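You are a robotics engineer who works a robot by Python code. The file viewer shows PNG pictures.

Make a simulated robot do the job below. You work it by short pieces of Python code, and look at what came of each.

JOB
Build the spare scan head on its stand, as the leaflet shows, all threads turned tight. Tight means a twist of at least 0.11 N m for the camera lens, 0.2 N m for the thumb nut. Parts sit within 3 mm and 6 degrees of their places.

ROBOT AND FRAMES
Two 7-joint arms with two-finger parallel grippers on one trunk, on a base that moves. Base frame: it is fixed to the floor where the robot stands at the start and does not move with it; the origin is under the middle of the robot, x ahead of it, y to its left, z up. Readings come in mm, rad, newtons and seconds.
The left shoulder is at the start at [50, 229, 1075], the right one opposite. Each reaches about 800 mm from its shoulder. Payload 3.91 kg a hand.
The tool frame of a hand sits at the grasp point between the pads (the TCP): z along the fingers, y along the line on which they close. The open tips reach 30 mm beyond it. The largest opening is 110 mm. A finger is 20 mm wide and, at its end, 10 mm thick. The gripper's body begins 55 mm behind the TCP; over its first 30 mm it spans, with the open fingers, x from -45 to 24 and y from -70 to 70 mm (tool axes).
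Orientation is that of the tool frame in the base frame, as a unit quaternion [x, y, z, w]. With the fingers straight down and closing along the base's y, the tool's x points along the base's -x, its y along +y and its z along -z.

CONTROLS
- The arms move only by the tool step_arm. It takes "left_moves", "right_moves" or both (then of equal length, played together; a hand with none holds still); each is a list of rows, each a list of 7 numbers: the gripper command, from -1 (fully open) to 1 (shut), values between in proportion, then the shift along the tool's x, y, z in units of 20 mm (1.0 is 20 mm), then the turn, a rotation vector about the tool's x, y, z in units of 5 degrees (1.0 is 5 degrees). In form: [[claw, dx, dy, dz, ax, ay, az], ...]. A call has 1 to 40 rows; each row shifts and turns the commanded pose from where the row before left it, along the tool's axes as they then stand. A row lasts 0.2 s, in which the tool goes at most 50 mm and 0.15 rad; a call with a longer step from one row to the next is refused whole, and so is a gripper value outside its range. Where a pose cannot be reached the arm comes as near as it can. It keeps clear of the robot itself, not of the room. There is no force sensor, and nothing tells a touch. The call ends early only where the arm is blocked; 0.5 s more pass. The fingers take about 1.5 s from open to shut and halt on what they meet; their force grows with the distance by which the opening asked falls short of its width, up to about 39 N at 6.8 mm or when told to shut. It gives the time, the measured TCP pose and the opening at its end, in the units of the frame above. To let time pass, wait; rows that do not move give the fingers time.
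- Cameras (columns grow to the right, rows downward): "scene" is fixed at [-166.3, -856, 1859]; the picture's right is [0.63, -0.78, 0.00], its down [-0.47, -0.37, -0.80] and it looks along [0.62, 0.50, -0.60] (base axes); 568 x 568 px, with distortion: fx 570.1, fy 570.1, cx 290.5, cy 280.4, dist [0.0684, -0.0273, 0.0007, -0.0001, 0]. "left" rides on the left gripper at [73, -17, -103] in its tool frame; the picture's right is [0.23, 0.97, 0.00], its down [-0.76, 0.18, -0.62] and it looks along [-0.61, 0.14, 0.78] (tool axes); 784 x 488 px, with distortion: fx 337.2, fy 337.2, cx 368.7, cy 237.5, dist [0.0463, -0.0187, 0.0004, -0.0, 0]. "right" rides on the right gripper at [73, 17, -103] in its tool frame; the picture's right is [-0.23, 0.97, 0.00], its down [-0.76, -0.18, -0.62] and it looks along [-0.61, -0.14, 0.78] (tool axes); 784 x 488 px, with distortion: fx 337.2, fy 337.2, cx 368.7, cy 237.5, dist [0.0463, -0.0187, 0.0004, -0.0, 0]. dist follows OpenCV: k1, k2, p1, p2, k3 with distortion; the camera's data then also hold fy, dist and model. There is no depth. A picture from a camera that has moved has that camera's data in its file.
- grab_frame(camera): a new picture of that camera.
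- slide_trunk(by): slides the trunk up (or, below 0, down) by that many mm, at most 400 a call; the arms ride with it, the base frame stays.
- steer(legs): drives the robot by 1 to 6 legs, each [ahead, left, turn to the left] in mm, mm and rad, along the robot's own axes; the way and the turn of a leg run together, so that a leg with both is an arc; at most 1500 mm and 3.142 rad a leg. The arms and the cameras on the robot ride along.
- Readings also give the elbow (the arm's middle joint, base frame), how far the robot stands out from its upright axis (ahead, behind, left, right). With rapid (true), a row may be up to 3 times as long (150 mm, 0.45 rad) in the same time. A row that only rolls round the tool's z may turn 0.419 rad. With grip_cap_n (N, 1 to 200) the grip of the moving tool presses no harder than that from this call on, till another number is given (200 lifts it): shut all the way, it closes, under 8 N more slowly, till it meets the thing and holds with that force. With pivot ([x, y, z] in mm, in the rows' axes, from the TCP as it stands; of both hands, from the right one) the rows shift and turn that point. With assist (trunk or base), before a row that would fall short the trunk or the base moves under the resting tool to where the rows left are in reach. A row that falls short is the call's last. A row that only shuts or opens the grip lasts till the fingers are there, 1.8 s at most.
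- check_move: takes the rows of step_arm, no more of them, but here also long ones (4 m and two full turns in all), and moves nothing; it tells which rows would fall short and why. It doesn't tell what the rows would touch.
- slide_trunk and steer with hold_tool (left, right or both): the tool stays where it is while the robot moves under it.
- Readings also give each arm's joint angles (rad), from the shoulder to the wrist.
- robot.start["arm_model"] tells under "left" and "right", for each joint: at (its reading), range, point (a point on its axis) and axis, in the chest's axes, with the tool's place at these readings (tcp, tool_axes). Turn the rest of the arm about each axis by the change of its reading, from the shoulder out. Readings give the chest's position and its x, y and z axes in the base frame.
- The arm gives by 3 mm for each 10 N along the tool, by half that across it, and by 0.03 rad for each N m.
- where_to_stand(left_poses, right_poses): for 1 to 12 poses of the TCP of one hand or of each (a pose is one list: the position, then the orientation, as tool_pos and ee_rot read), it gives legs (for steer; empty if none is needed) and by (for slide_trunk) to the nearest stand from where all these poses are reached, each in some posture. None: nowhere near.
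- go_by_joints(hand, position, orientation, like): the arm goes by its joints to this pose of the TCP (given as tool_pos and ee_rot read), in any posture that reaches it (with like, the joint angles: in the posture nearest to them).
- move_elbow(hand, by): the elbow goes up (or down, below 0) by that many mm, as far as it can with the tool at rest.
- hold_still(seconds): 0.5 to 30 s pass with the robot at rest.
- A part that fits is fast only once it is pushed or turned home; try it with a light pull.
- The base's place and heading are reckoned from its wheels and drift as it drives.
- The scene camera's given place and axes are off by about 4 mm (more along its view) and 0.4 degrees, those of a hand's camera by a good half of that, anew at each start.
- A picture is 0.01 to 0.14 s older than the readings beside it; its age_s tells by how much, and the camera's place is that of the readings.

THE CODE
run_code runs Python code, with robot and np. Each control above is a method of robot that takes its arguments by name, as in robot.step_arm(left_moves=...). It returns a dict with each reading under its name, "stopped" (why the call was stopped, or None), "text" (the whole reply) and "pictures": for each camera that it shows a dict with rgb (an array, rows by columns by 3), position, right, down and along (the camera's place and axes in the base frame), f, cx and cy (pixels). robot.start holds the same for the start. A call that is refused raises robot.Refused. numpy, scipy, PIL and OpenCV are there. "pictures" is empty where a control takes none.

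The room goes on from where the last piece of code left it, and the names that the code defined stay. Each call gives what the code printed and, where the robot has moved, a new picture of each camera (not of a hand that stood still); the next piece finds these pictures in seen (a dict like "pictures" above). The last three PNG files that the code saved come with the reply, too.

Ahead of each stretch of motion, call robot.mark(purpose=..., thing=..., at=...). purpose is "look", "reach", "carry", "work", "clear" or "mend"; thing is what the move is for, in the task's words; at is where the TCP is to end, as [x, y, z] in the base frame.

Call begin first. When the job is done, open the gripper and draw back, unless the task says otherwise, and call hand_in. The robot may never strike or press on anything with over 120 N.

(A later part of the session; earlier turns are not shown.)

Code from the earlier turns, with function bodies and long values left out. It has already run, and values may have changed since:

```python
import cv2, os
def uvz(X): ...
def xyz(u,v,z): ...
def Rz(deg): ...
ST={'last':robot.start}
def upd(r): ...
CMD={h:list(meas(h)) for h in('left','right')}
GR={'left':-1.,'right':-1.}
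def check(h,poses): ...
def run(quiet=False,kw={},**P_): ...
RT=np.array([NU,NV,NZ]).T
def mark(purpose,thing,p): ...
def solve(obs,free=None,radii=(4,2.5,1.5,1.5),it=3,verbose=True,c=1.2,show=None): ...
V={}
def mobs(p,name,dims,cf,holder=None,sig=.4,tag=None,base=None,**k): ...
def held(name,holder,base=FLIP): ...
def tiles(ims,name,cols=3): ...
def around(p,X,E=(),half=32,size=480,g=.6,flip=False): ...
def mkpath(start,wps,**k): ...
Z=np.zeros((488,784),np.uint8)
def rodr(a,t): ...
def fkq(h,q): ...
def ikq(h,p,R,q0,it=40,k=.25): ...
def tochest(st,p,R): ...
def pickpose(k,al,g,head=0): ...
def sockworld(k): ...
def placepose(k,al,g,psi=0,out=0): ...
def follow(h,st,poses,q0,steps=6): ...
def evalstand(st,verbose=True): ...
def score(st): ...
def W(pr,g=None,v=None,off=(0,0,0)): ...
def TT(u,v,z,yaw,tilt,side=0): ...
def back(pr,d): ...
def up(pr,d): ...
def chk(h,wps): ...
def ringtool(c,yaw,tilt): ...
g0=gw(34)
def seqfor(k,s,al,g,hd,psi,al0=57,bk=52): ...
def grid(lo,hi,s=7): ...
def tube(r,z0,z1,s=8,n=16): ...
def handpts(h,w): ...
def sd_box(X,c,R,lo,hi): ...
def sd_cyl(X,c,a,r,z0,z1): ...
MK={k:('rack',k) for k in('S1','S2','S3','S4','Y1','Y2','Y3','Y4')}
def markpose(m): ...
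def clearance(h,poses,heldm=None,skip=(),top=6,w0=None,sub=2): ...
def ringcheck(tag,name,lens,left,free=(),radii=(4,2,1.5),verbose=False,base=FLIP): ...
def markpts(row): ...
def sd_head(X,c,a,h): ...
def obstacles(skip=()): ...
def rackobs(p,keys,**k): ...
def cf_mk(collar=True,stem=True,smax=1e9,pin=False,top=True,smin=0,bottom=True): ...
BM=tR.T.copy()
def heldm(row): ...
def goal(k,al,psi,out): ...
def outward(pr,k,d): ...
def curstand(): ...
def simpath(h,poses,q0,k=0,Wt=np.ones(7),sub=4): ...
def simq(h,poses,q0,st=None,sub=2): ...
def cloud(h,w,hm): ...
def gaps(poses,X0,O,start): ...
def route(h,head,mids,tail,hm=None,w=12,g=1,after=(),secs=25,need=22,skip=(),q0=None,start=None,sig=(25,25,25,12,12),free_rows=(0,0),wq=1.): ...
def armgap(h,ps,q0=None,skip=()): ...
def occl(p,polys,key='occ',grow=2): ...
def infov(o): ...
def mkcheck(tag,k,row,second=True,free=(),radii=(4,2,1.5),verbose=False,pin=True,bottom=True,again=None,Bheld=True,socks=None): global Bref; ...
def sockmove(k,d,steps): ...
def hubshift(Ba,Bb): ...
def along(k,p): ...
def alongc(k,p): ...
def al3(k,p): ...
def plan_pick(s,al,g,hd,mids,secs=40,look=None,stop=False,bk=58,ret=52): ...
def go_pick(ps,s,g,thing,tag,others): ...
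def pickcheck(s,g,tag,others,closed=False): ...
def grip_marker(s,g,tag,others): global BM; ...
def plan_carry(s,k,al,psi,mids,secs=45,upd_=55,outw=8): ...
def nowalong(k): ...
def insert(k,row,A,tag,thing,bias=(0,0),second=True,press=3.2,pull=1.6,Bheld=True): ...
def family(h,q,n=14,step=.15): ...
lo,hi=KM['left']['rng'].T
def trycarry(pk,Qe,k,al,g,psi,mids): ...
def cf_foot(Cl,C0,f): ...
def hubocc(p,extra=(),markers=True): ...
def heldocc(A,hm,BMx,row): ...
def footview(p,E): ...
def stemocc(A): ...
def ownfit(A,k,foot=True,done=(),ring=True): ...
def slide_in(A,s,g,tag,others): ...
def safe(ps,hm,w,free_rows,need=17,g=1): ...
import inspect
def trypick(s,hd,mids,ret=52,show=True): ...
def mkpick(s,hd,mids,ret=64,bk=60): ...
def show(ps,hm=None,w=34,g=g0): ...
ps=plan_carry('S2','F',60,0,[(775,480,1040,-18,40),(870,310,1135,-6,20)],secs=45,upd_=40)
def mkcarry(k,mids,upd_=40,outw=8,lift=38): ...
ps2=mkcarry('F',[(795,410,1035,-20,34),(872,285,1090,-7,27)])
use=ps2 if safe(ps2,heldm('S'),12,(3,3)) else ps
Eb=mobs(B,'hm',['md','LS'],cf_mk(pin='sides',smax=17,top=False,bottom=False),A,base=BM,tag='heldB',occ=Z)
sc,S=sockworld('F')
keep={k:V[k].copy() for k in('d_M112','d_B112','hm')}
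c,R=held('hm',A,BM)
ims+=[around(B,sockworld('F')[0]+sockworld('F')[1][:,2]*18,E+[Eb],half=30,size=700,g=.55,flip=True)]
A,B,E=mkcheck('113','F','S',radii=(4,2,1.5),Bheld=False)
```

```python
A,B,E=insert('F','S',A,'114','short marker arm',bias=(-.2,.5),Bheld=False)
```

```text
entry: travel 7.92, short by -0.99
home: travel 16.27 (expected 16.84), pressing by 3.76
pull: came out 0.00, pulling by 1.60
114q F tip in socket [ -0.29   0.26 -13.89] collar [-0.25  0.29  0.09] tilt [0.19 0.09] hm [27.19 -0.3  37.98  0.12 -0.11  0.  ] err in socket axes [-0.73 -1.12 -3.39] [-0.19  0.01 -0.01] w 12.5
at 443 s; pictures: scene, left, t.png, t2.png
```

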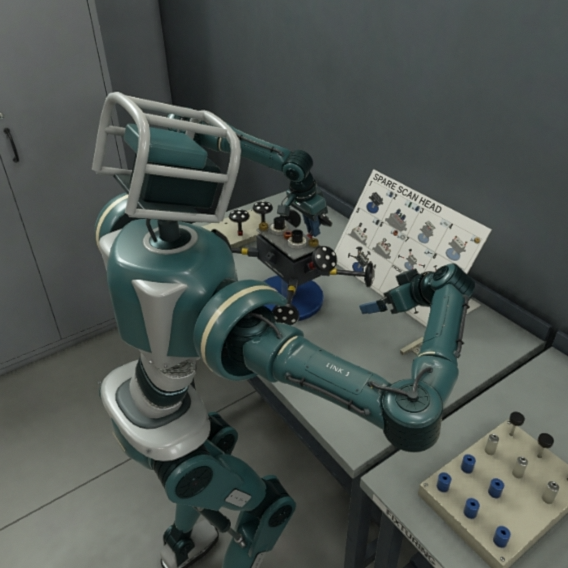

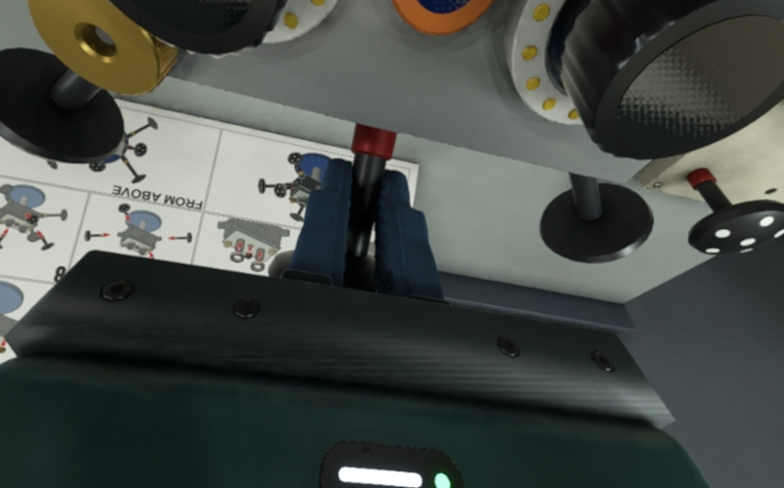

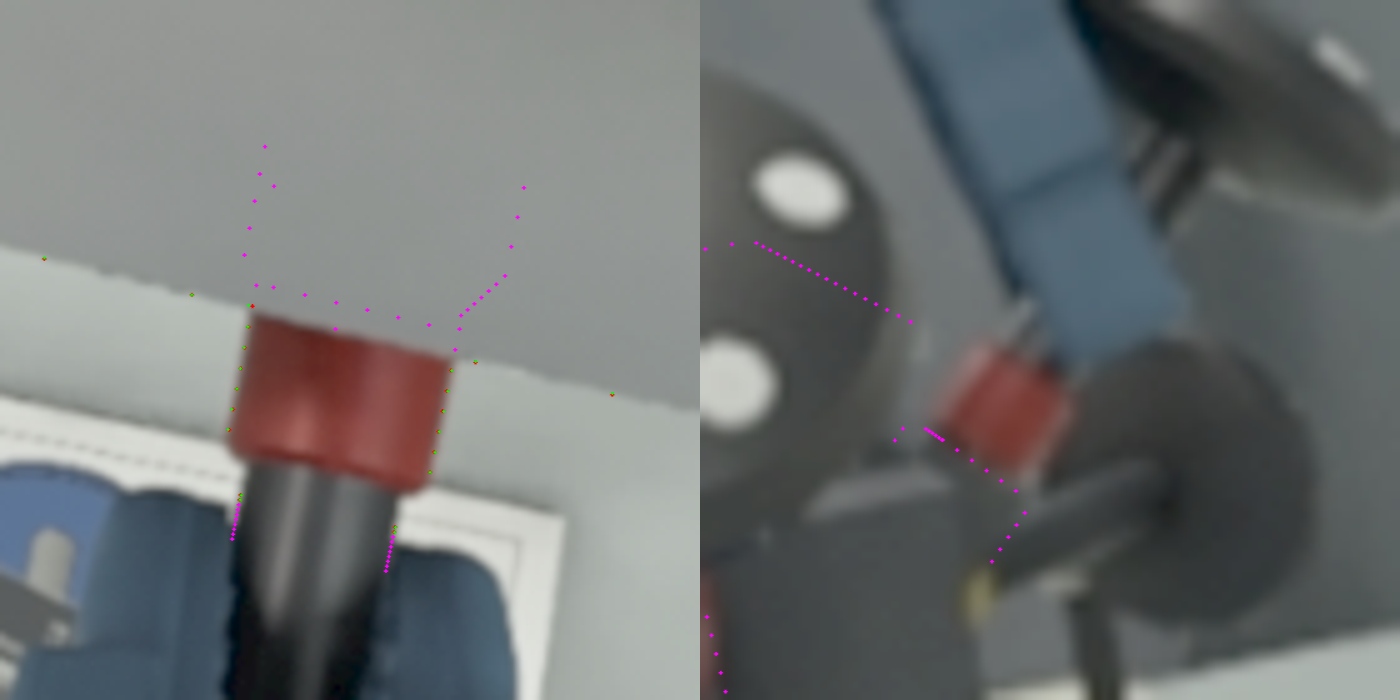

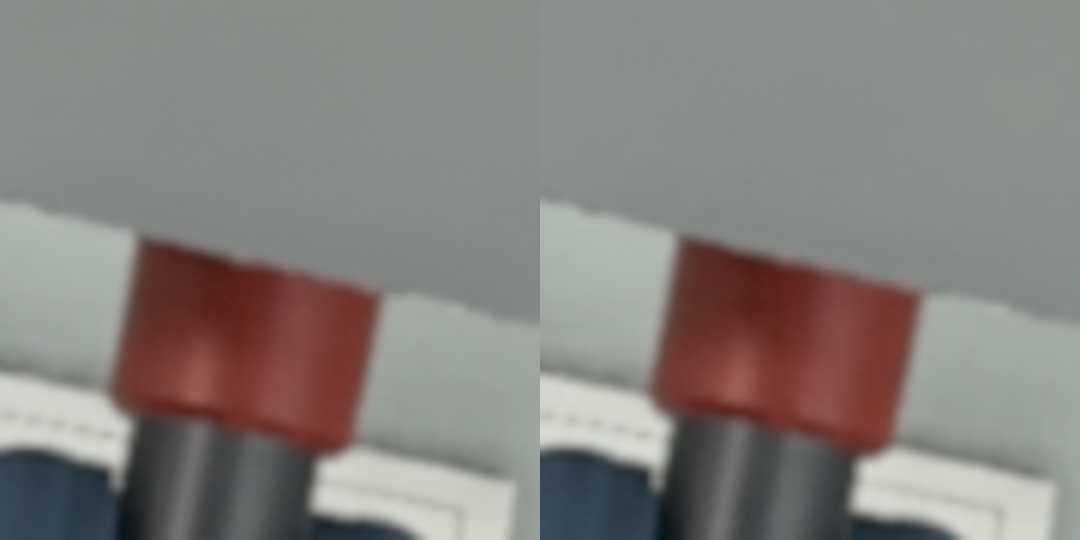

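```python
MK['S2']=('hub','F')
for hd in(-10,-22,-35,-50):
    pk,Qe=trypick('S3',hd,[(850,260,1140,-10,18),(810,430,1090,hd*.7,36),(785,530,1020,hd,54)],ret=64)
    trycarry(pk,Qe,'N',60,31,0,[(800,480,1040,hd-20,40),(740,380,1110,-90,20),(690,250,1130,-150,15)])
    trycarry(pk,Qe,'L',60,31,0,[(810,490,1020,hd+15,40),(795,400,1100,45,20)])
```

```text
S3 -10 19 end [ 2.06  1.63 -2.57  1.74  2.86 -0.05 -1.47] margins [0.7  0.58 0.   0.49 0.   0.64 1.54] err 16.4 fastest 0.71 elbow [ 402.  547. 1154.] [ 645.  404. 1299.]
N 0 30 end [ 1.55  0.68 -1.16  2.03  2.01 -1.98 -1.7 ] margins [0.99 0.86 0.06 0.47 0.02 0.   1.22] err 0.4 fastest 0.47
L 0 21 end [ 1.81  0.91 -1.52  1.89  1.63 -1.97  2.49] margins [0.98 0.76 0.05 0.46 0.02 0.   0.44] err 0.3 fastest 0.92
S3 -22 19 end [ 2.03  1.58 -2.57  1.6   2.86 -0.35 -1.71] margins [0.66 0.63 0.   0.53 0.   0.64 1.29] err 58.4 fastest 0.39 elbow [ 415.  547. 1161.] [ 645.  404. 1299.]
N 0 28 end [ 2.06  0.72 -1.76  2.03  2.21 -1.63 -1.91] margins [0.76 0.89 0.   0.47 0.   0.29 1.05] err 41.8 fastest 0.31
L 0 22 end [ 2.    0.9  -1.75  1.89  1.71 -1.85  2.48] margins [0.89 0.87 0.   0.47 0.   0.11 0.44] err 41.7 fastest 0.63
S3 -35 19 end [ 0.26  1.45 -0.69  1.38  2.8  -0.7  -1.65] margins [0.73 0.8  0.   0.57 0.   0.64 1.2 ] err 59.4 fastest 1.76 elbow [ 429.  544. 1129.] [ 645.  404. 1299.]
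N 0 27 end [ 1.54  0.68 -1.16  2.03  2.01 -1.98 -1.7 ] margins [1.36 0.99 1.35 0.47 0.06 0.   1.22] err 0.4 fastest 0.20
L 0 24 end [-0.53  2.57  0.54  1.89  2.11 -1.32  2.29] margins [0.49 0.   1.88 0.48 0.06 0.67 0.58] err 0.3 fastest 0.35
S3 -50 19 end [ 0.99  1.35 -1.44  1.1   2.86 -1.06 -1.82] margins [0.74 0.92 0.29 0.6  0.   0.64 1.18] err 0.3 fastest 0.64 elbow [ 475.  538. 1127.] [ 645.  404. 1299.]
N 0 25 end [ 1.6   0.7  -1.23  2.03  2.03 -1.93 -1.72] margins [1.31 1.1  1.13 0.47 0.01 0.04 1.2 ] err 0.3 fastest 0.18
L 0 26 end [ 1.82  0.91 -1.52  1.89  1.63 -1.97  2.49] margins [1.11 0.95 1.01 0.49 0.01 0.   0.44] err 0.3 fastest 0.31
at 443 s; pictures: none, as the robot has not moved
```

```python
def selfmotion(pose,q,n=60,step=.06):
    st=curstand();P_=W(pose,1);p,R=tochest(st,uvz(P_[0]),RT.T@P_[1]);out=[]
    def corr(q):
        for i in range(30):
            c,Rc,P,Ax=fkq('left',q);e=np.r_[(p-c)/300,cv2.Rodrigues(R@Rc.T)[0].ravel()];J=np.vstack([np.cross(Ax,c-P).T/300,Ax.T])
            if e@e<1e-8: break
            dq=J.T@np.linalg.solve(J@J.T+1e-5*np.eye(6),e);q=q+dq*min(1,.4/np.abs(dq).max())
        return q,J,Rz(st[3])@P[3]+st[:3]
    q,J,el=corr(np.array(q,float))
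    for sg in(1,-1):
        x=q.copy();prev=None;L=[]
        for i in range(n):
            x,J,el=corr(x);L.append((x.copy(),el));nv=np.linalg.svd(J)[2][-1]
            if prev is None: nv=nv*sg*np.sign(nv[1])
            elif nv@prev<0: nv=-nv
            prev=nv;x=x+nv*step
        out=out+L if sg==-1 else L[::-1]
    return out
for s in('S3','S4'):
  for hd in(10,-10,-25,-40):
    L=selfmotion(pickpose(s,60,31,hd),[2.37,2.38,-2.24,1.85,1.87,-.98,-1.03],n=50,step=.08)
    print(s,hd)
    for q,el in L[::7]:
        m=np.minimum(hi-q,q-lo)
        if m.min()>-.15: print('   ',q.round(2),el.round(),'%.2f'%m.min())
```

```text
S3 10
    [ 3.    2.65 -2.69  1.92  0.64 -0.91 -0.1 ] [389. 389. 903.] -0.13
S3 -10
    [ 3.1   2.64 -2.56  1.74  1.11 -1.11 -0.69] [414. 395. 905.] -0.13
    [ 2.15  1.63 -2.68  1.74  2.94 -0.05 -1.54] [ 402.  546. 1152.] -0.12
S3 -25
S3 -40
S4 10
S4 -10
S4 -25
S4 -40
at 443 s; pictures: none, as the robot has not moved
```

```python
for s in('S3','S4'):
  for hd in(10,-25,-55):
    L=selfmotion(pickpose(s,60,31,hd),[2.37,2.38,-2.24,1.85,1.87,-.98,-1.03],n=90,step=.08)
    print(s,hd)
    for q,el in L[::9]:
        m=np.minimum(hi-q,q-lo)
        if m.min()>-.6: print('   ',q.round(2),el.round(),'%.2f'%m.min())
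```

```text
S3 10
    [ 3.28  3.06 -2.41  1.92  0.54 -1.2  -0.58] [471. 279. 870.] -0.49
    [ 3.03  2.7  -2.67  1.92  0.64 -0.94 -0.15] [395. 378. 897.] -0.13
    [ 2.86  2.35 -2.84  1.92  0.61 -0.72  0.27] [363. 459. 962.] -0.28
    [ 2.72  2.01 -2.99  1.92  0.41 -0.54  0.81] [ 367.  516. 1046.] -0.42
    [ 2.63  1.74 -3.1   1.92  0.09 -0.47  1.37] [ 393.  542. 1117.] -0.53
S3 -25
    [ 3.31  2.69 -2.44  1.54  1.18 -1.46 -1.04] [470. 386. 905.] -0.34
    [ 3.07  2.38 -2.7   1.54  1.55 -1.08 -0.96] [406. 458. 954.] -0.14
    [ 2.89  2.08 -2.91  1.54  1.92 -0.76 -1.02] [ 386.  509. 1026.] -0.34
    [ 2.79  1.8  -3.11  1.54  2.42 -0.52 -1.29] [ 396.  538. 1099.] -0.54
S3 -55
    [ 3.51  2.26 -2.99  0.99  1.76 -1.57 -1.5 ] [493. 481. 998.] -0.55
S4 10
    [ 3.49  3.   -2.55  1.64  0.41 -1.08 -0.53] [533. 298. 892.] -0.52
    [ 3.32  2.64 -2.89  1.64  0.55 -0.89 -0.09] [475. 394. 912.] -0.35
S4 -25
    [ 3.47  2.36 -3.01  1.22  1.51 -1.03 -1.  ] [493. 461. 972.] -0.50
S4 -55
at 443 s; pictures: none, as the robot has not moved
```

```python
rng_=np.random.default_rng(1)
def allik(pose,n=120,st=None):
    st=curstand() if st is None else st;P_=W(pose,1);p,R=tochest(st,uvz(P_[0]),RT.T@P_[1]);out=[]
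    for t in range(n):
        q=lo+(hi-lo)*rng_.uniform(.1,.9,7)
        for i in range(40):
            c,Rc,P,Ax=fkq('left',q);e=np.r_[(p-c)/300,cv2.Rodrigues(R@Rc.T)[0].ravel()];J=np.vstack([np.cross(Ax,c-P).T/300,Ax.T])
            if e@e<1e-7: out.append((q,Rz(st[3])@P[3]+st[:3]));break
            dq=J.T@np.linalg.solve(J@J.T+1e-4*np.eye(6),e);q=np.clip(q+dq*min(1,.6/np.abs(dq).max()),lo+.03,hi-.03)
    return out
def fam(pose,st=None,n=120):
    L=allik(pose,n,st);G={}
    for q,el in L:
        key=(int(np.sign(q[2])),int(abs(q[4])>1.57),int(np.sign(q[5])),int(el[2]//80));m=np.minimum(hi-q,q-lo).min()
        if m>G.get(key,(-1,))[0]: G[key]=(m,q,el)
    for k in sorted(G): print('    %.2f'%G[k][0],G[k][1].round(2),G[k][2].round())
for s,hd in(('S3',10),('S3',-20),('S3',-50),('S4',10),('S4',-20),('S4',-50)):
    print(s,hd);fam(pickpose(s,60,31,hd),n=80)
```

```text
S3 10
    0.59 [ 0.47  1.57 -1.06  1.92 -0.14 -0.47  1.76] [ 418.  547. 1160.]
    0.32 [-0.81  2.12 -0.2   1.92  2.54  0.7  -0.39] [ 531.  509. 1269.]
    0.03 [-0.98  2.54 -0.39  1.92  2.51  0.96  0.1 ] [ 625.  430. 1296.]
    0.50 [ 0.13  0.1   0.71  1.92  0.55 -1.18 -0.56] [467. 284. 870.]
    0.59 [-0.27  0.77  0.31  1.92  0.61 -0.73  0.24] [364. 454. 957.]
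    0.59 [-0.29  0.8   0.29  1.92  0.6  -0.71  0.28] [363. 461. 964.]
    0.59 [-0.48  1.31  0.08  1.92  0.21 -0.48  1.17] [ 382.  535. 1093.]
    0.29 [ 1.68 -0.05  2.28  1.92 -0.37 -1.38 -2.27] [ 725.  252. 1195.]
    0.16 [ 0.32 -0.09  0.91  1.92 -2.7   1.32  2.33] [526. 231. 882.]
    0.06 [ 1.64 -0.08  2.23  1.92  2.8   1.4   0.93] [ 726.  242. 1182.]
S3 -20
    0.90 [ 0.1   1.57 -0.67  1.61  0.03  0.31  1.33] [ 417.  547. 1162.]
    0.27 [-0.88  2.17 -0.32  1.61  1.45  0.77  0.42] [ 547.  502. 1267.]
    0.47 [ 0.26  0.3   0.83  1.61  0.98 -1.54 -1.05] [498. 346. 894.]
    0.07 [ 0.91 -0.    1.47  1.61  0.14 -1.94 -1.67] [659. 268. 983.]
    0.07 [ 1.15  0.    1.72  1.61 -0.19 -1.93 -1.94] [ 696.  271. 1043.]
    0.77 [-0.38  1.2   0.19  1.61 -1.12  0.52  2.17] [ 379.  525. 1064.]
    0.65 [-0.5   1.42  0.08  1.61 -0.55  0.35  1.8 ] [ 397.  543. 1125.]
    0.66 [-0.43  1.29  0.15  1.61  2.2  -0.44 -1.07] [ 384.  534. 1088.]
    0.33 [-0.49  1.41  0.09  1.61  2.53 -0.36 -1.3 ] [ 395.  542. 1120.]
    0.71 [-0.11  0.73  0.46  1.61 -1.69  1.02  2.29] [398. 450. 948.]
    0.17 [1.41 0.08 1.97 1.61 2.61 1.84 0.93] [ 715.  293. 1114.]
    0.09 [1.91 0.46 2.47 1.61 1.98 1.36 0.52] [ 671.  397. 1247.]
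S3 -50
    0.94 [ 0.84  1.35 -1.24  1.1  -0.35  1.07  1.36] [ 471.  538. 1119.]
    0.95 [ 1.    1.35 -1.46  1.1  -0.27  1.06  1.32] [ 475.  538. 1128.]
    0.69 [ 0.26  1.11 -0.17  1.1   2.17 -1.26 -1.51] [ 458.  515. 1041.]
    0.03 [ 0.93  1.35 -1.36  1.1   2.83 -1.06 -1.8 ] [ 473.  538. 1124.]
    0.32 [ 0.37  0.68  0.49  1.1   1.43 -1.69 -1.41] [506. 444. 960.]
    0.37 [ 0.34  0.73  0.42  1.1   1.51 -1.64 -1.41] [497. 454. 966.]
    0.58 [ 0.25  0.92  0.14  1.1  -1.29  1.43  1.71] [469. 488. 999.]
    0.03 [1.75 0.6  2.54 1.1  1.52 1.57 0.62] [ 654.  434. 1201.]
    0.60 [ 0.25  0.95  0.1   1.1   1.89 -1.41 -1.44] [ 467.  492. 1004.]
    0.21 [1.65 0.5  2.36 1.1  1.76 1.72 0.63] [ 674.  409. 1178.]
S4 10
    0.87 [ 0.23  1.1  -0.39  1.64  0.49 -0.56  0.72] [ 455.  512. 1033.]
    0.87 [ 0.71  1.29 -1.08  1.64  0.28 -0.46  1.23] [ 475.  533. 1102.]
    0.87 [ 1.19  1.32 -1.66  1.64  0.13 -0.43  1.53] [ 490.  536. 1135.]
    0.12 [ 0.4   1.21 -0.66  1.64 -2.74  0.5  -2.17] [ 463.  525. 1068.]
    0.87 [ 0.16  0.58  0.19  1.64  0.56 -0.84  0.  ] [467. 413. 922.]
    0.16 [ 0.85 -0.25  1.25  1.64  0.08 -1.25 -1.22] [651. 191. 975.]
    0.13 [ 1.25 -0.27  1.73  1.64 -0.15 -1.23 -1.63] [ 705.  185. 1072.]
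    0.29 [ 1.63 -0.11  2.21  1.64 -0.36 -1.13 -2.07] [ 726.  232. 1178.]
    0.18 [ 1.75 -0.    2.38  1.64 -0.44 -1.06 -2.26] [ 722.  265. 1215.]
    0.20 [ 0.27  0.29  0.45  1.64 -2.66  1.    2.79] [506. 337. 893.]
S4 -20
    0.74 [ 0.28  1.02 -0.2   1.31 -1.38  0.7   2.26] [ 467.  501. 1018.]
    1.12 [ 0.84  1.3  -1.19  1.31 -0.58  0.4   1.88] [ 482.  534. 1110.]
    1.11 [ 1.04  1.31 -1.46  1.31 -0.39  0.37  1.75] [ 488.  535. 1124.]
    1.03 [ 0.3   1.06 -0.28  1.31  1.83 -0.66 -0.9 ] [ 467.  508. 1030.]
    0.66 [ 0.51  1.22 -0.71  1.31  2.2  -0.49 -1.05] [ 472.  527. 1077.]
    0.13 [ 1.74  1.22 -2.43  1.31 -2.65 -0.38 -2.03] [ 520.  529. 1178.]
    1.01 [ 0.28  0.73  0.19  1.31  1.38 -1.   -0.88] [487. 451. 959.]
    1.16 [ 0.26  0.88  0.01  1.31  1.56 -0.84 -0.86] [473. 479. 987.]
    0.33 [ 1.17  0.03  1.63  1.31 -0.18 -1.67 -1.8 ] [ 698.  279. 1052.]
    0.46 [ 1.52  0.14  2.1   1.31 -0.67 -1.52 -2.14] [ 716.  310. 1147.]
    0.03 [ 1.8   0.39  2.54  1.31 -1.12 -1.22 -2.39] [ 687.  379. 1221.]
    0.81 [ 0.35  0.54  0.42  1.31 -2.    1.2   2.19] [515. 408. 933.]
    0.74 [ 0.27  0.75  0.17  1.31 -1.74  0.98  2.26] [485. 454. 962.]
    0.03 [1.27 0.04 1.76 1.31 2.83 1.65 1.25] [ 707.  283. 1076.]
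    0.41 [1.56 0.16 2.16 1.31 2.41 1.49 0.96] [ 715.  317. 1158.]
S4 -50
    0.51 [ 1.14  0.98 -1.47  0.54 -0.36  1.25  1.36] [ 577.  491. 1096.]
    0.39 [ 1.38  0.94 -2.18  0.54  0.2   1.24  1.21] [ 593.  487. 1125.]
    0.51 [ 0.83  0.78 -0.15  0.54  1.67 -1.48 -1.6 ] [ 581.  462. 1037.]
    0.51 [ 0.89  0.89 -0.6   0.54  2.08 -1.37 -1.63] [ 573.  478. 1056.]
    0.04 [ 1.42  0.93 -2.32  0.54 -2.82 -1.25 -1.96] [ 598.  485. 1130.]
    0.48 [ 0.82  0.74  0.03  0.54  1.5  -1.53 -1.6 ] [ 587.  454. 1032.]
    0.32 [ 1.35  0.49  2.08  0.54 -0.88 -1.69 -2.09] [ 665.  409. 1105.]
    0.45 [ 0.83  0.71  0.11  0.54 -1.73  1.55  1.54] [ 590.  450. 1029.]
    0.03 [1.19 0.45 1.6  0.54 2.83 1.78 1.18] [ 659.  400. 1071.]
    0.19 [1.44 0.54 2.38 0.54 1.92 1.61 1.01] [ 661.  420. 1124.]
at 443 s; pictures: none, as the robot has not moved
```

```python
for k in 'NL':
    print(k);fam(placepose(k,60,31,0,5),n=150)
print(np.round(ST['last']['left_joint angles'],2))
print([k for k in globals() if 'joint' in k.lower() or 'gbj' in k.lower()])
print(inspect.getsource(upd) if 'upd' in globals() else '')
```

```text
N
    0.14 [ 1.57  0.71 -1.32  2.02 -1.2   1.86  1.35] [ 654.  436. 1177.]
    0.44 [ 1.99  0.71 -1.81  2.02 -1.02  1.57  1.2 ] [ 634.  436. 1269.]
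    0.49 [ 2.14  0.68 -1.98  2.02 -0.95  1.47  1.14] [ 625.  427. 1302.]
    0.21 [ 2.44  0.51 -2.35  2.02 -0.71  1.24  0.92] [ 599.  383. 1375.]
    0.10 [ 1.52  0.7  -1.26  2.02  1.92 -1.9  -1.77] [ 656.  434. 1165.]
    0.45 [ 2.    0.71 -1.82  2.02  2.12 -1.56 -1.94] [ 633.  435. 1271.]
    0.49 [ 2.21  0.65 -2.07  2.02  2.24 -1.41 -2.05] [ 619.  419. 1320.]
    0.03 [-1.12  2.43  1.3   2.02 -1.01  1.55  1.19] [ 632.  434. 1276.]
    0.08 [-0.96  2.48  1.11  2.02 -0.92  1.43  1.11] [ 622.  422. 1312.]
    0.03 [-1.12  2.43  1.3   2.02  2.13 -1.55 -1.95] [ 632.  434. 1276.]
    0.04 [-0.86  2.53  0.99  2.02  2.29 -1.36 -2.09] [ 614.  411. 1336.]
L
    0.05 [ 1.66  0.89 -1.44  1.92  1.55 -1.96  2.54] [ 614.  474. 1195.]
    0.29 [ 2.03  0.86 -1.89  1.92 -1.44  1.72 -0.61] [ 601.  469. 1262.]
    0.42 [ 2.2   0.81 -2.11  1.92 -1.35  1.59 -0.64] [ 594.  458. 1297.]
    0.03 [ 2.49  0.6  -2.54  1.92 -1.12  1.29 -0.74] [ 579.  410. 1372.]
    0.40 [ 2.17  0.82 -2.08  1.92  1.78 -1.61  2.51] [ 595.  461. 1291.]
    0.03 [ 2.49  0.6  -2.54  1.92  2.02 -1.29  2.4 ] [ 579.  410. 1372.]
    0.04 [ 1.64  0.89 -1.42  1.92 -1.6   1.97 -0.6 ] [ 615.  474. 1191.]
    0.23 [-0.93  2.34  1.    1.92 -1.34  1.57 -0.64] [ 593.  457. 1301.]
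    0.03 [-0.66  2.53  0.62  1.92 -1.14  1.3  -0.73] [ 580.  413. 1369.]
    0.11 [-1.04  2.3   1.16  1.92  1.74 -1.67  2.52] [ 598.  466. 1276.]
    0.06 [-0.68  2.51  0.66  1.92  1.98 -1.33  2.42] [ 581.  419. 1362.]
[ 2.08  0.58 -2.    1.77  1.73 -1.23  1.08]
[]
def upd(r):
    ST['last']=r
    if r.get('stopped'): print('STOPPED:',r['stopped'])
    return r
at 443 s; pictures: none, as the robot has not moved
```

```python
for s,u in(('S3',841),('S4',931)):
  for hd in(5,12,20,30):
    pk=pickpose(s,60,31,hd);b=back(pk,75)[0]
    pk,Qe=trypick(s,hd,[(875,260,1140,5,18),(b[0]+20,410,1100,hd,36),(b[0],b[1]-15,1020,hd,54)],ret=64)
    trycarry(pk,Qe,'N',60,31,0,[(u-30,470,1040,hd-10,35),(760,380,1120,-70,15),(690,250,1130,-150,15)])
    trycarry(pk,Qe,'L',60,31,0,[(u-30,480,1020,hd+10,40),(810,400,1100,55,20)])
```

```text
S3 5 19 end [ 1.99  1.6  -2.57  1.89 -0.16 -0.34  1.72] margins [0.6  0.49 0.   0.25 1.04 0.63 1.28] err 0.3 fastest 0.44 elbow [ 410.  547. 1158.] [ 645.  404. 1299.]
N 0 33 end [ 1.91  0.74 -1.58  2.03  2.14 -1.73 -1.84] margins [0.92 0.87 0.02 0.47 0.65 0.22 1.11] err 0.4 fastest 0.53
L 0 19 end [ 2.07  0.89 -1.83  1.89  1.74 -1.81  2.47] margins [0.86 0.88 0.02 0.45 1.12 0.15 0.45] err 0.4 fastest 0.36
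S3 12 18 end [ 1.96  1.55 -2.57  1.94 -0.14 -0.52  1.8 ] margins [0.59 0.53 0.   0.2  1.04 0.63 1.2 ] err 0.3 fastest 0.46 elbow [ 424.  547. 1164.] [ 645.  404. 1299.]
N 0 34 end [ 2.03  0.73 -1.73  2.03  2.19 -1.64 -1.9 ] margins [0.74 0.88 0.01 0.47 0.61 0.28 1.06] err 0.4 fastest 0.47
L 0 18 end [ 2.2   0.86 -2.    1.89  1.8  -1.72  2.45] margins [0.73 0.91 0.01 0.43 1.06 0.24 0.46] err 0.4 fastest 0.35
S3 20 18 end [ 1.93  1.47 -2.57  1.98 -0.09 -0.73  1.9 ] margins [0.58 0.68 0.   0.16 1.04 0.61 1.1 ] err 0.3 fastest 0.26 elbow [ 446.  546. 1172.] [ 645.  404. 1299.]
N 0 35 end [ 2.13  0.71 -1.84  2.03  2.24 -1.58 -1.94] margins [0.61 0.93 0.   0.44 0.57 0.32 1.02] err 0.4 fastest 0.40
L 0 18 end [ 2.27  0.83 -2.11  1.89  1.84 -1.65  2.44] margins [0.65 0.98 0.   0.41 1.02 0.3  0.48] err 0.4 fastest 0.32
S3 30 18 end [ 1.9   1.35 -2.56  2.    0.   -0.97  2.02] margins [0.58 0.9  0.   0.14 1.04 0.57 0.98] err 0.3 fastest 0.29 elbow [ 481.  540. 1182.] [ 645.  404. 1299.]
N 0 36 end [ 2.2   0.7  -1.92  2.03  2.27 -1.54 -1.98] margins [0.48 1.01 0.   0.41 0.54 0.36 0.99] err 0.4 fastest 0.34
L 0 17 end [ 2.31  0.81 -2.17  1.89  1.86 -1.62  2.43] margins [0.6  1.1  0.   0.41 1.   0.33 0.48] err 0.4 fastest 0.28
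S4 5 18 end [ 1.65  1.29 -2.24  1.6  -0.14 -0.3   1.9 ] margins [0.72 0.96 0.18 0.52 1.04 0.63 1.1 ] err 0.3 fastest 0.37 elbow [ 504.  535. 1168.] [ 645.  404. 1299.]
N 0 33 end [ 2.28  0.67 -2.02  2.03  2.32 -1.48 -2.03] margins [0.36 1.04 0.   0.47 0.49 0.41 0.95] err 0.4 fastest 0.75
L 0 19 end [ 2.47  0.72 -2.38  1.89  1.97 -1.49  2.38] margins [0.43 1.07 0.   0.59 0.89 0.47 0.53] err 0.4 fastest 0.54
S4 12 18 end [ 1.7   1.25 -2.31  1.65 -0.05 -0.47  1.91] margins [0.71 0.99 0.2  0.48 1.04 0.63 1.09] err 0.3 fastest 0.27 elbow [ 515.  531. 1174.] [ 645.  404. 1299.]
N 0 34 end [ 2.28  0.67 -2.02  2.03  2.32 -1.48 -2.03] margins [0.36 1.04 0.   0.47 0.49 0.41 0.95] err 0.4 fastest 0.49
L 0 18 end [ 2.47  0.72 -2.37  1.89  1.97 -1.49  2.38] margins [0.44 1.08 0.   0.59 0.89 0.47 0.53] err 0.3 fastest 0.40
S4 20 18 end [ 1.72  1.19 -2.33  1.68  0.05 -0.65  1.95] margins [0.7  0.99 0.21 0.45 1.04 0.63 1.06] err 0.3 fastest 0.27 elbow [ 531.  525. 1177.] [ 645.  404. 1299.]
N 0 35 end [ 2.29  0.67 -2.03  2.03  2.32 -1.48 -2.03] margins [0.35 1.04 0.   0.47 0.49 0.41 0.94] err 0.4 fastest 0.38
L 0 18 end [ 2.38  0.78 -2.25  1.89  1.9  -1.57  2.42] margins [0.53 1.14 0.12 0.59 0.96 0.38 0.5 ] err 0.4 fastest 0.32
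S4 30 18 end [ 1.73  1.1  -2.37  1.69  0.17 -0.86  2.02] margins [0.7  0.99 0.18 0.44 1.04 0.63 0.98] err 0.3 fastest 0.28 elbow [ 557.  513. 1184.] [ 645.  404. 1299.]
N 0 36 end [ 2.24  0.68 -1.97  2.03  2.29 -1.51 -2.  ] margins [0.43 1.06 0.11 0.47 0.51 0.39 0.97] err 0.4 fastest 0.31
L 0 17 end [ 2.32  0.81 -2.17  1.89  1.86 -1.62  2.43] margins [0.6  1.17 0.18 0.59 1.   0.33 0.49] err 0.4 fastest 0.27
at 443 s; pictures: none, as the robot has not moved
```

```python
q0=ST['last']['left_joint angles']
b=back(pickpose('S3',60,31,20),75)[0]
ps=plan_pick('S3',60,31,20,[(875,260,1140,5,18),(b[0]+20,410,1100,20,36),(b[0],b[1]-10,1020,20,54)],secs=50,stop=True,bk=60,ret=60)
show(ps)
Q,Er,El=simq('left',ps,q0)
for p,q,e in zip(ps,Q,El): print(uvz(p[0]).round(),q.round(2),e.round())
```

```text
tries 172 cost 46.6 [[810.0, 167.0, 1132.0, -15.0, 28.0], [860.0, 397.0, 1077.0, 1.0, 57.0], [750.0, 443.0, 1016.0, 14.0, 47.0]]
rows 17 err 0.4 min margins [0.71 0.72 0.   0.17 1.06 0.69 1.1 ] end q [ 2.09  1.78 -2.57  2.2   0.04 -0.79  1.5 ] fastest joint 0.27 gaps [3, 3, 7, 22, 25, 22, 21, 32, 44, 71, 67, 46, 42, 36, 35, 17, 14]
left 17 rows; nearest: finger-S2head 2@0, finger-S2stem 9@0, finger-S3head 12@16, finger-lens 20@6, finger-sockF 25@0, finger-hub 28@0, wrist-Y4head 29@16
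(28, 'Y4head', 16) every row is in reach
margins [0.71 0.72 0.   0.17 1.06 0.69 1.5 ] err 0.4 gaps [3, 3, 7, 22, 25, 22, 21, 32, 44, 71, 67, 46, 42, 36, 35, 17, 14]
[ 870.  165. 1069.] [ 2.09  0.58 -1.99  1.76  1.75 -1.26  1.07] [ 645.  404. 1299.]
[ 864.  165. 1091.] [ 2.13  0.59 -1.97  1.76  1.79 -1.3   1.06] [ 638.  406. 1308.]
[ 851.  165. 1117.] [ 2.19  0.63 -1.94  1.81  1.8  -1.32  1.04] [ 625.  414. 1318.]
[ 833.  166. 1126.] [ 2.22  0.7  -1.93  1.94  1.74 -1.27  1.01] [ 608.  432. 1318.]
[ 819.  173. 1129.] [ 2.25  0.8  -1.92  2.07  1.66 -1.21  0.98] [ 588.  454. 1311.]
[ 821.  209. 1122.] [ 2.26  0.95 -1.97  2.16  1.51 -1.16  0.97] [ 561.  485. 1291.]
[ 829.  249. 1112.] [ 2.25  1.08 -2.01  2.2   1.37 -1.12  0.96] [ 535.  507. 1268.]
[ 838.  288. 1103.] [ 2.23  1.21 -2.05  2.22  1.23 -1.06  0.94] [ 508.  525. 1243.]
[ 847.  328. 1093.] [ 2.2   1.32 -2.09  2.21  1.1  -0.98  0.92] [ 482.  537. 1219.]
[ 855.  367. 1084.] [ 2.17  1.43 -2.12  2.18  0.97 -0.89  0.91] [ 458.  543. 1199.]
[ 843.  402. 1068.] [ 2.15  1.54 -2.14  2.19  0.88 -0.86  0.92] [ 429.  547. 1178.]
[ 810.  418. 1049.] [ 2.14  1.65 -2.14  2.27  0.86 -0.94  0.92] [ 399.  547. 1158.]
[ 777.  432. 1029.] [ 2.12  1.77 -2.14  2.33  0.84 -1.02  0.91] [ 369.  542. 1140.]
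[ 760.  449. 1001.] [ 2.08  1.85 -2.21  2.35  0.69 -0.98  0.98] [ 347.  536. 1128.]
[765. 463. 970.] [ 2.07  1.85 -2.36  2.3   0.42 -0.87  1.16] [ 346.  536. 1126.]
[773. 475. 944.] [ 2.12  1.82 -2.53  2.23  0.15 -0.8   1.38] [ 355.  538. 1125.]
[775. 479. 935.] [ 2.09  1.78 -2.57  2.2   0.04 -0.79  1.5 ] [ 362.  540. 1131.]
at 443 s; pictures: scene
```

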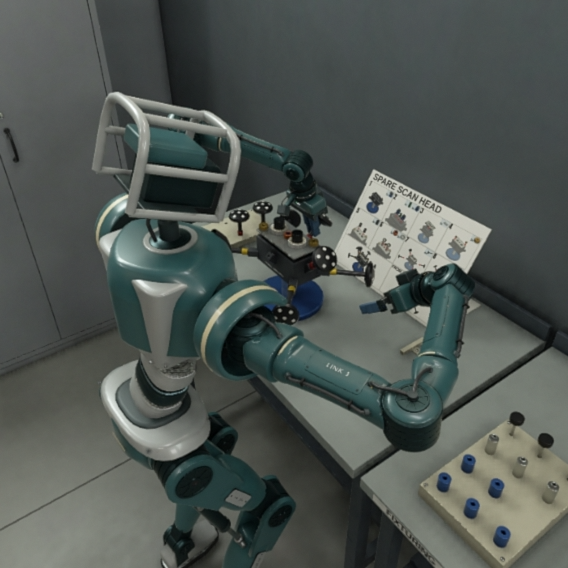

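```python
for hd in(12,16):
    b=back(pickpose('S3',60,31,hd),64)[0];print(b.round())
    ps=mkpick('S3',hd,[(868,262,1122,5,18),(815,400,1075,hd*.8,36),(b[0],b[1]-8,1005,hd,54)],ret=56)
    show(ps);GRo=GR['left'];GR['left']=g0;clearance('left',ps,top=8);GR['left']=GRo;print(armgap('left',ps),check('left',ps))
    Q,Er,El=simq('left',ps+[W(back(pickpose('S3',60,31,hd),d),g0) for d in(40,20,0)],q0)
    print(Q[-9:].round(2))
```

```text
[767. 489. 937.]
margins [0.68 0.58 0.   0.26 1.05 0.66 1.93] err 0.3 gaps [3, 3, 1, 4, 22, 47, 50, 71, 86, 75, 55, 48, 28, 14, 14]
left 15 rows; nearest: finger-S2head 1@2, finger-S2stem 9@0, finger-S3head 12@14, finger-sockF 25@0, finger-hub 28@0, finger-nut 38@0, finger-S3stem 39@14, body-lens 39@0
(58, 'Y4head', 14) every row is in reach
[[ 2.27  1.59 -2.18  2.21  1.09 -1.13  0.85]
 [ 2.23  1.77 -2.21  2.25  0.92 -1.02  0.81]
 [ 2.19  1.91 -2.27  2.25  0.75 -0.86  0.78]
 [ 2.19  1.96 -2.4   2.21  0.56 -0.71  0.86]
 [ 2.25  1.99 -2.55  2.17  0.39 -0.62  0.94]
 [ 2.2   1.95 -2.57  2.15  0.27 -0.57  1.07]
 [ 2.1   1.79 -2.57  2.08  0.1  -0.54  1.37]
 [ 2.03  1.66 -2.57  2.01 -0.04 -0.53  1.61]
 [ 1.96  1.55 -2.57  1.94 -0.14 -0.52  1.8 ]]
[768. 484. 937.]
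margins [0.68 0.65 0.   0.24 1.05 0.66 1.68] err 0.3 gaps [3, 3, 1, 4, 21, 47, 50, 70, 85, 75, 48, 43, 28, 14, 14]
left 15 rows; nearest: finger-S2head 1@2, finger-S2stem 9@0, finger-S3head 12@14, finger-sockF 25@0, finger-hub 28@0, finger-nut 38@0, finger-S3stem 39@14, body-lens 39@0
(43, 'Y4head', 14) every row is in reach
[[ 2.27  1.55 -2.19  2.21  1.06 -1.17  0.95]
 [ 2.23  1.73 -2.23  2.27  0.86 -1.06  0.93]
 [ 2.18  1.87 -2.29  2.28  0.65 -0.92  0.94]
 [ 2.18  1.91 -2.43  2.24  0.44 -0.79  1.04]
 [ 2.21  1.91 -2.57  2.2   0.24 -0.7   1.18]
 [ 2.14  1.87 -2.57  2.18  0.12 -0.67  1.32]
 [ 2.07  1.73 -2.57  2.11  0.02 -0.65  1.53]
 [ 2.    1.62 -2.57  2.04 -0.06 -0.64  1.7 ]
 [ 1.95  1.51 -2.57  1.96 -0.12 -0.63  1.85]]
at 443 s; pictures: scene
```

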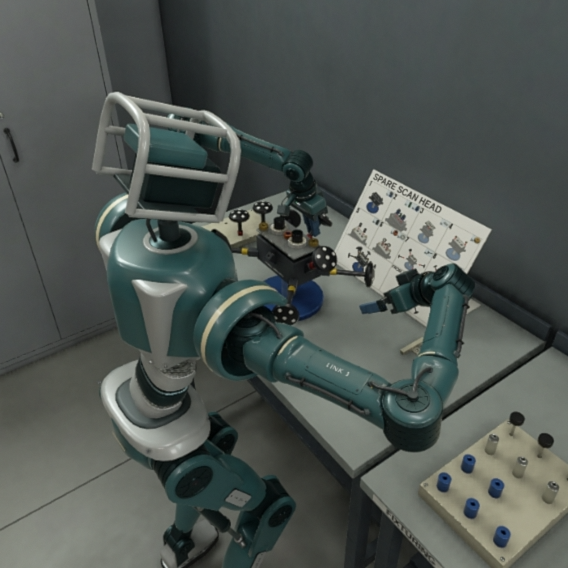

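```python
p0,Q0=CMD['left'];aF=xyz(*sockworld('F')[1][:,2])
keepC=[p0.copy(),Q0.copy()];CMD['left'][0]=p0-aF*1.8
hd=14;b=back(pickpose('S3',60,31,hd),64)[0]
ps=mkpick('S3',hd,[(842,250,1136,4,18),(808,400,1080,hd*.8,36),(b[0],b[1]-8,1005,hd,54)],ret=72)
show(ps);GRo=GR['left'];GR['left']=g0;clearance('left',ps,top=8);GR['left']=GRo;print(armgap('left',ps))
CMD['left']=keepC;print(check('left',ps))
for p in ps: print(uvz(p[0]).round(),end=' ')
```

```text
margins [0.66 0.6  0.   0.25 1.04 0.62 1.79] err 0.3 gaps [4, 4, 4, 14, 30, 46, 46, 63, 91, 83, 55, 50, 29, 15, 14]
left 15 rows; nearest: finger-S2head 3@0, finger-S2stem 9@0, finger-S3head 12@14, finger-sockF 23@0, finger-hub 26@0, finger-nut 37@0, body-lens 37@0, finger-S3stem 39@14
(50, 'Y4head', 14)
every row is in reach
[ 868.  165. 1068.] [ 863.  165. 1089.] [ 856.  167. 1114.] [ 849.  195. 1132.] [ 845.  235. 1134.] [ 838.  275. 1126.] [ 830.  312. 1112.] [ 821.  350. 1099.] [ 812.  387. 1084.] [ 800.  419. 1062.] [ 786.  446. 1035.] [ 774.  471. 1007.] [771. 482. 974.] [773. 485. 945.] [773. 487. 935.]
at 443 s; pictures: scene
```

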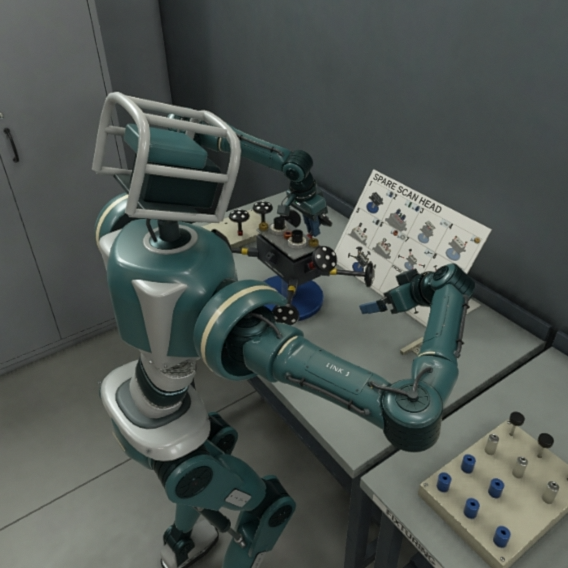

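```python
p0,Q0=CMD['left'];p1=p0-aF*1.8
mark('clear','short marker arm',p1-Q0[:,2]*66)
run(left=[(p1,Q0,1),(p1,Q0,g0)],quiet=True)
mark('reach','short marker arm',W(pickpose('S3',60,31,hd))[0])
r=run(left=ps+[ps[-1]]*2)
A,E=pickcheck('S3',31,'115',['S4'])
```

```text
left t 447.3 uvz [772.38 485.91 933.3 ] err [-0.74 -0.83 -2.02] rot err deg [0.13 0.   0.33] w 33.9 q [1.915, 1.831, -2.363, 2.18, 0.113, -0.611, 1.372] elbow [ 343.48  537.99 1129.5 ] chest z 1164.0
d_M115 [-0.81  0.73  0.46 -0.01  0.01  0.27] +- [0.61 0.28 0.28 0.09 0.08 0.06]
M115/S3 n43 0.27; M115/S4 n39 0.36
grip point in tool [-1.22 -0.18 84.13] axis [-0.87  0.   -0.5 ] err [-0.74 -0.21 -1.08] [ 0.23 -0.01  0.03]
at 447 s; pictures: scene, left, t.png
```

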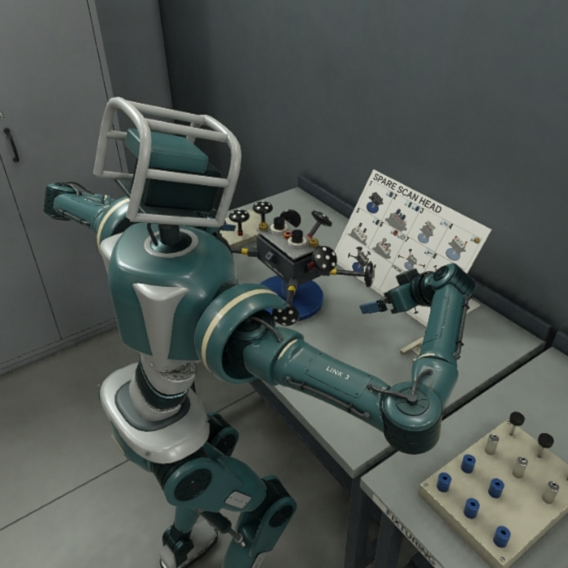

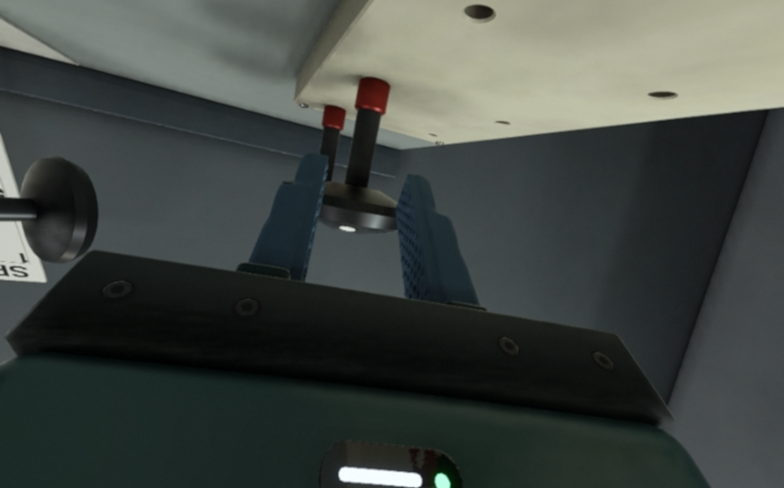

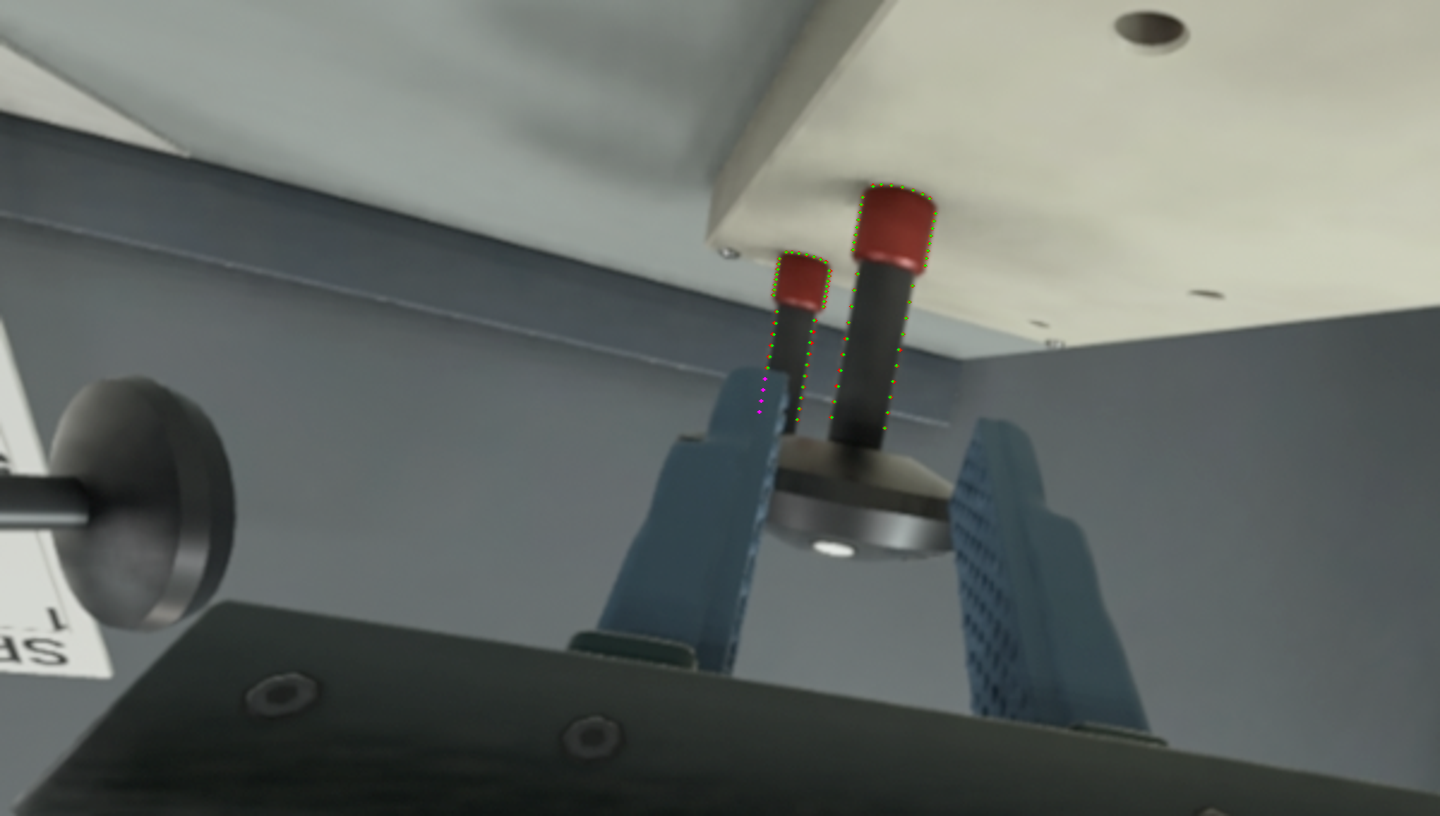

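```python
A,E=slide_in(A,'S3',31,'116',['S4']);print(np.round(ST['last']['left_joint angles'],2))
```

```text
left 5 rows; nearest: finger-S3head 4@4, finger-S3stem 9@4, cam-rack 16@4, cam-table 36@4
d_M116 [ 0.91  1.23  0.47  0.   -0.03  0.14] +- [0.45 0.18 0.13 0.08 0.07 0.05]
M116/S3 n43 0.27; M116/S4 n32 0.39
grip point in tool [ 0.81  0.16 23.89] axis [-0.87  0.   -0.5 ] err [ 0.11 -0.06 -0.21] [ 0.21 -0.01  0.06]
[ 1.83  1.55 -2.42  1.96 -0.1  -0.58  1.78]
at 449 s; pictures: scene, left, t.png
```

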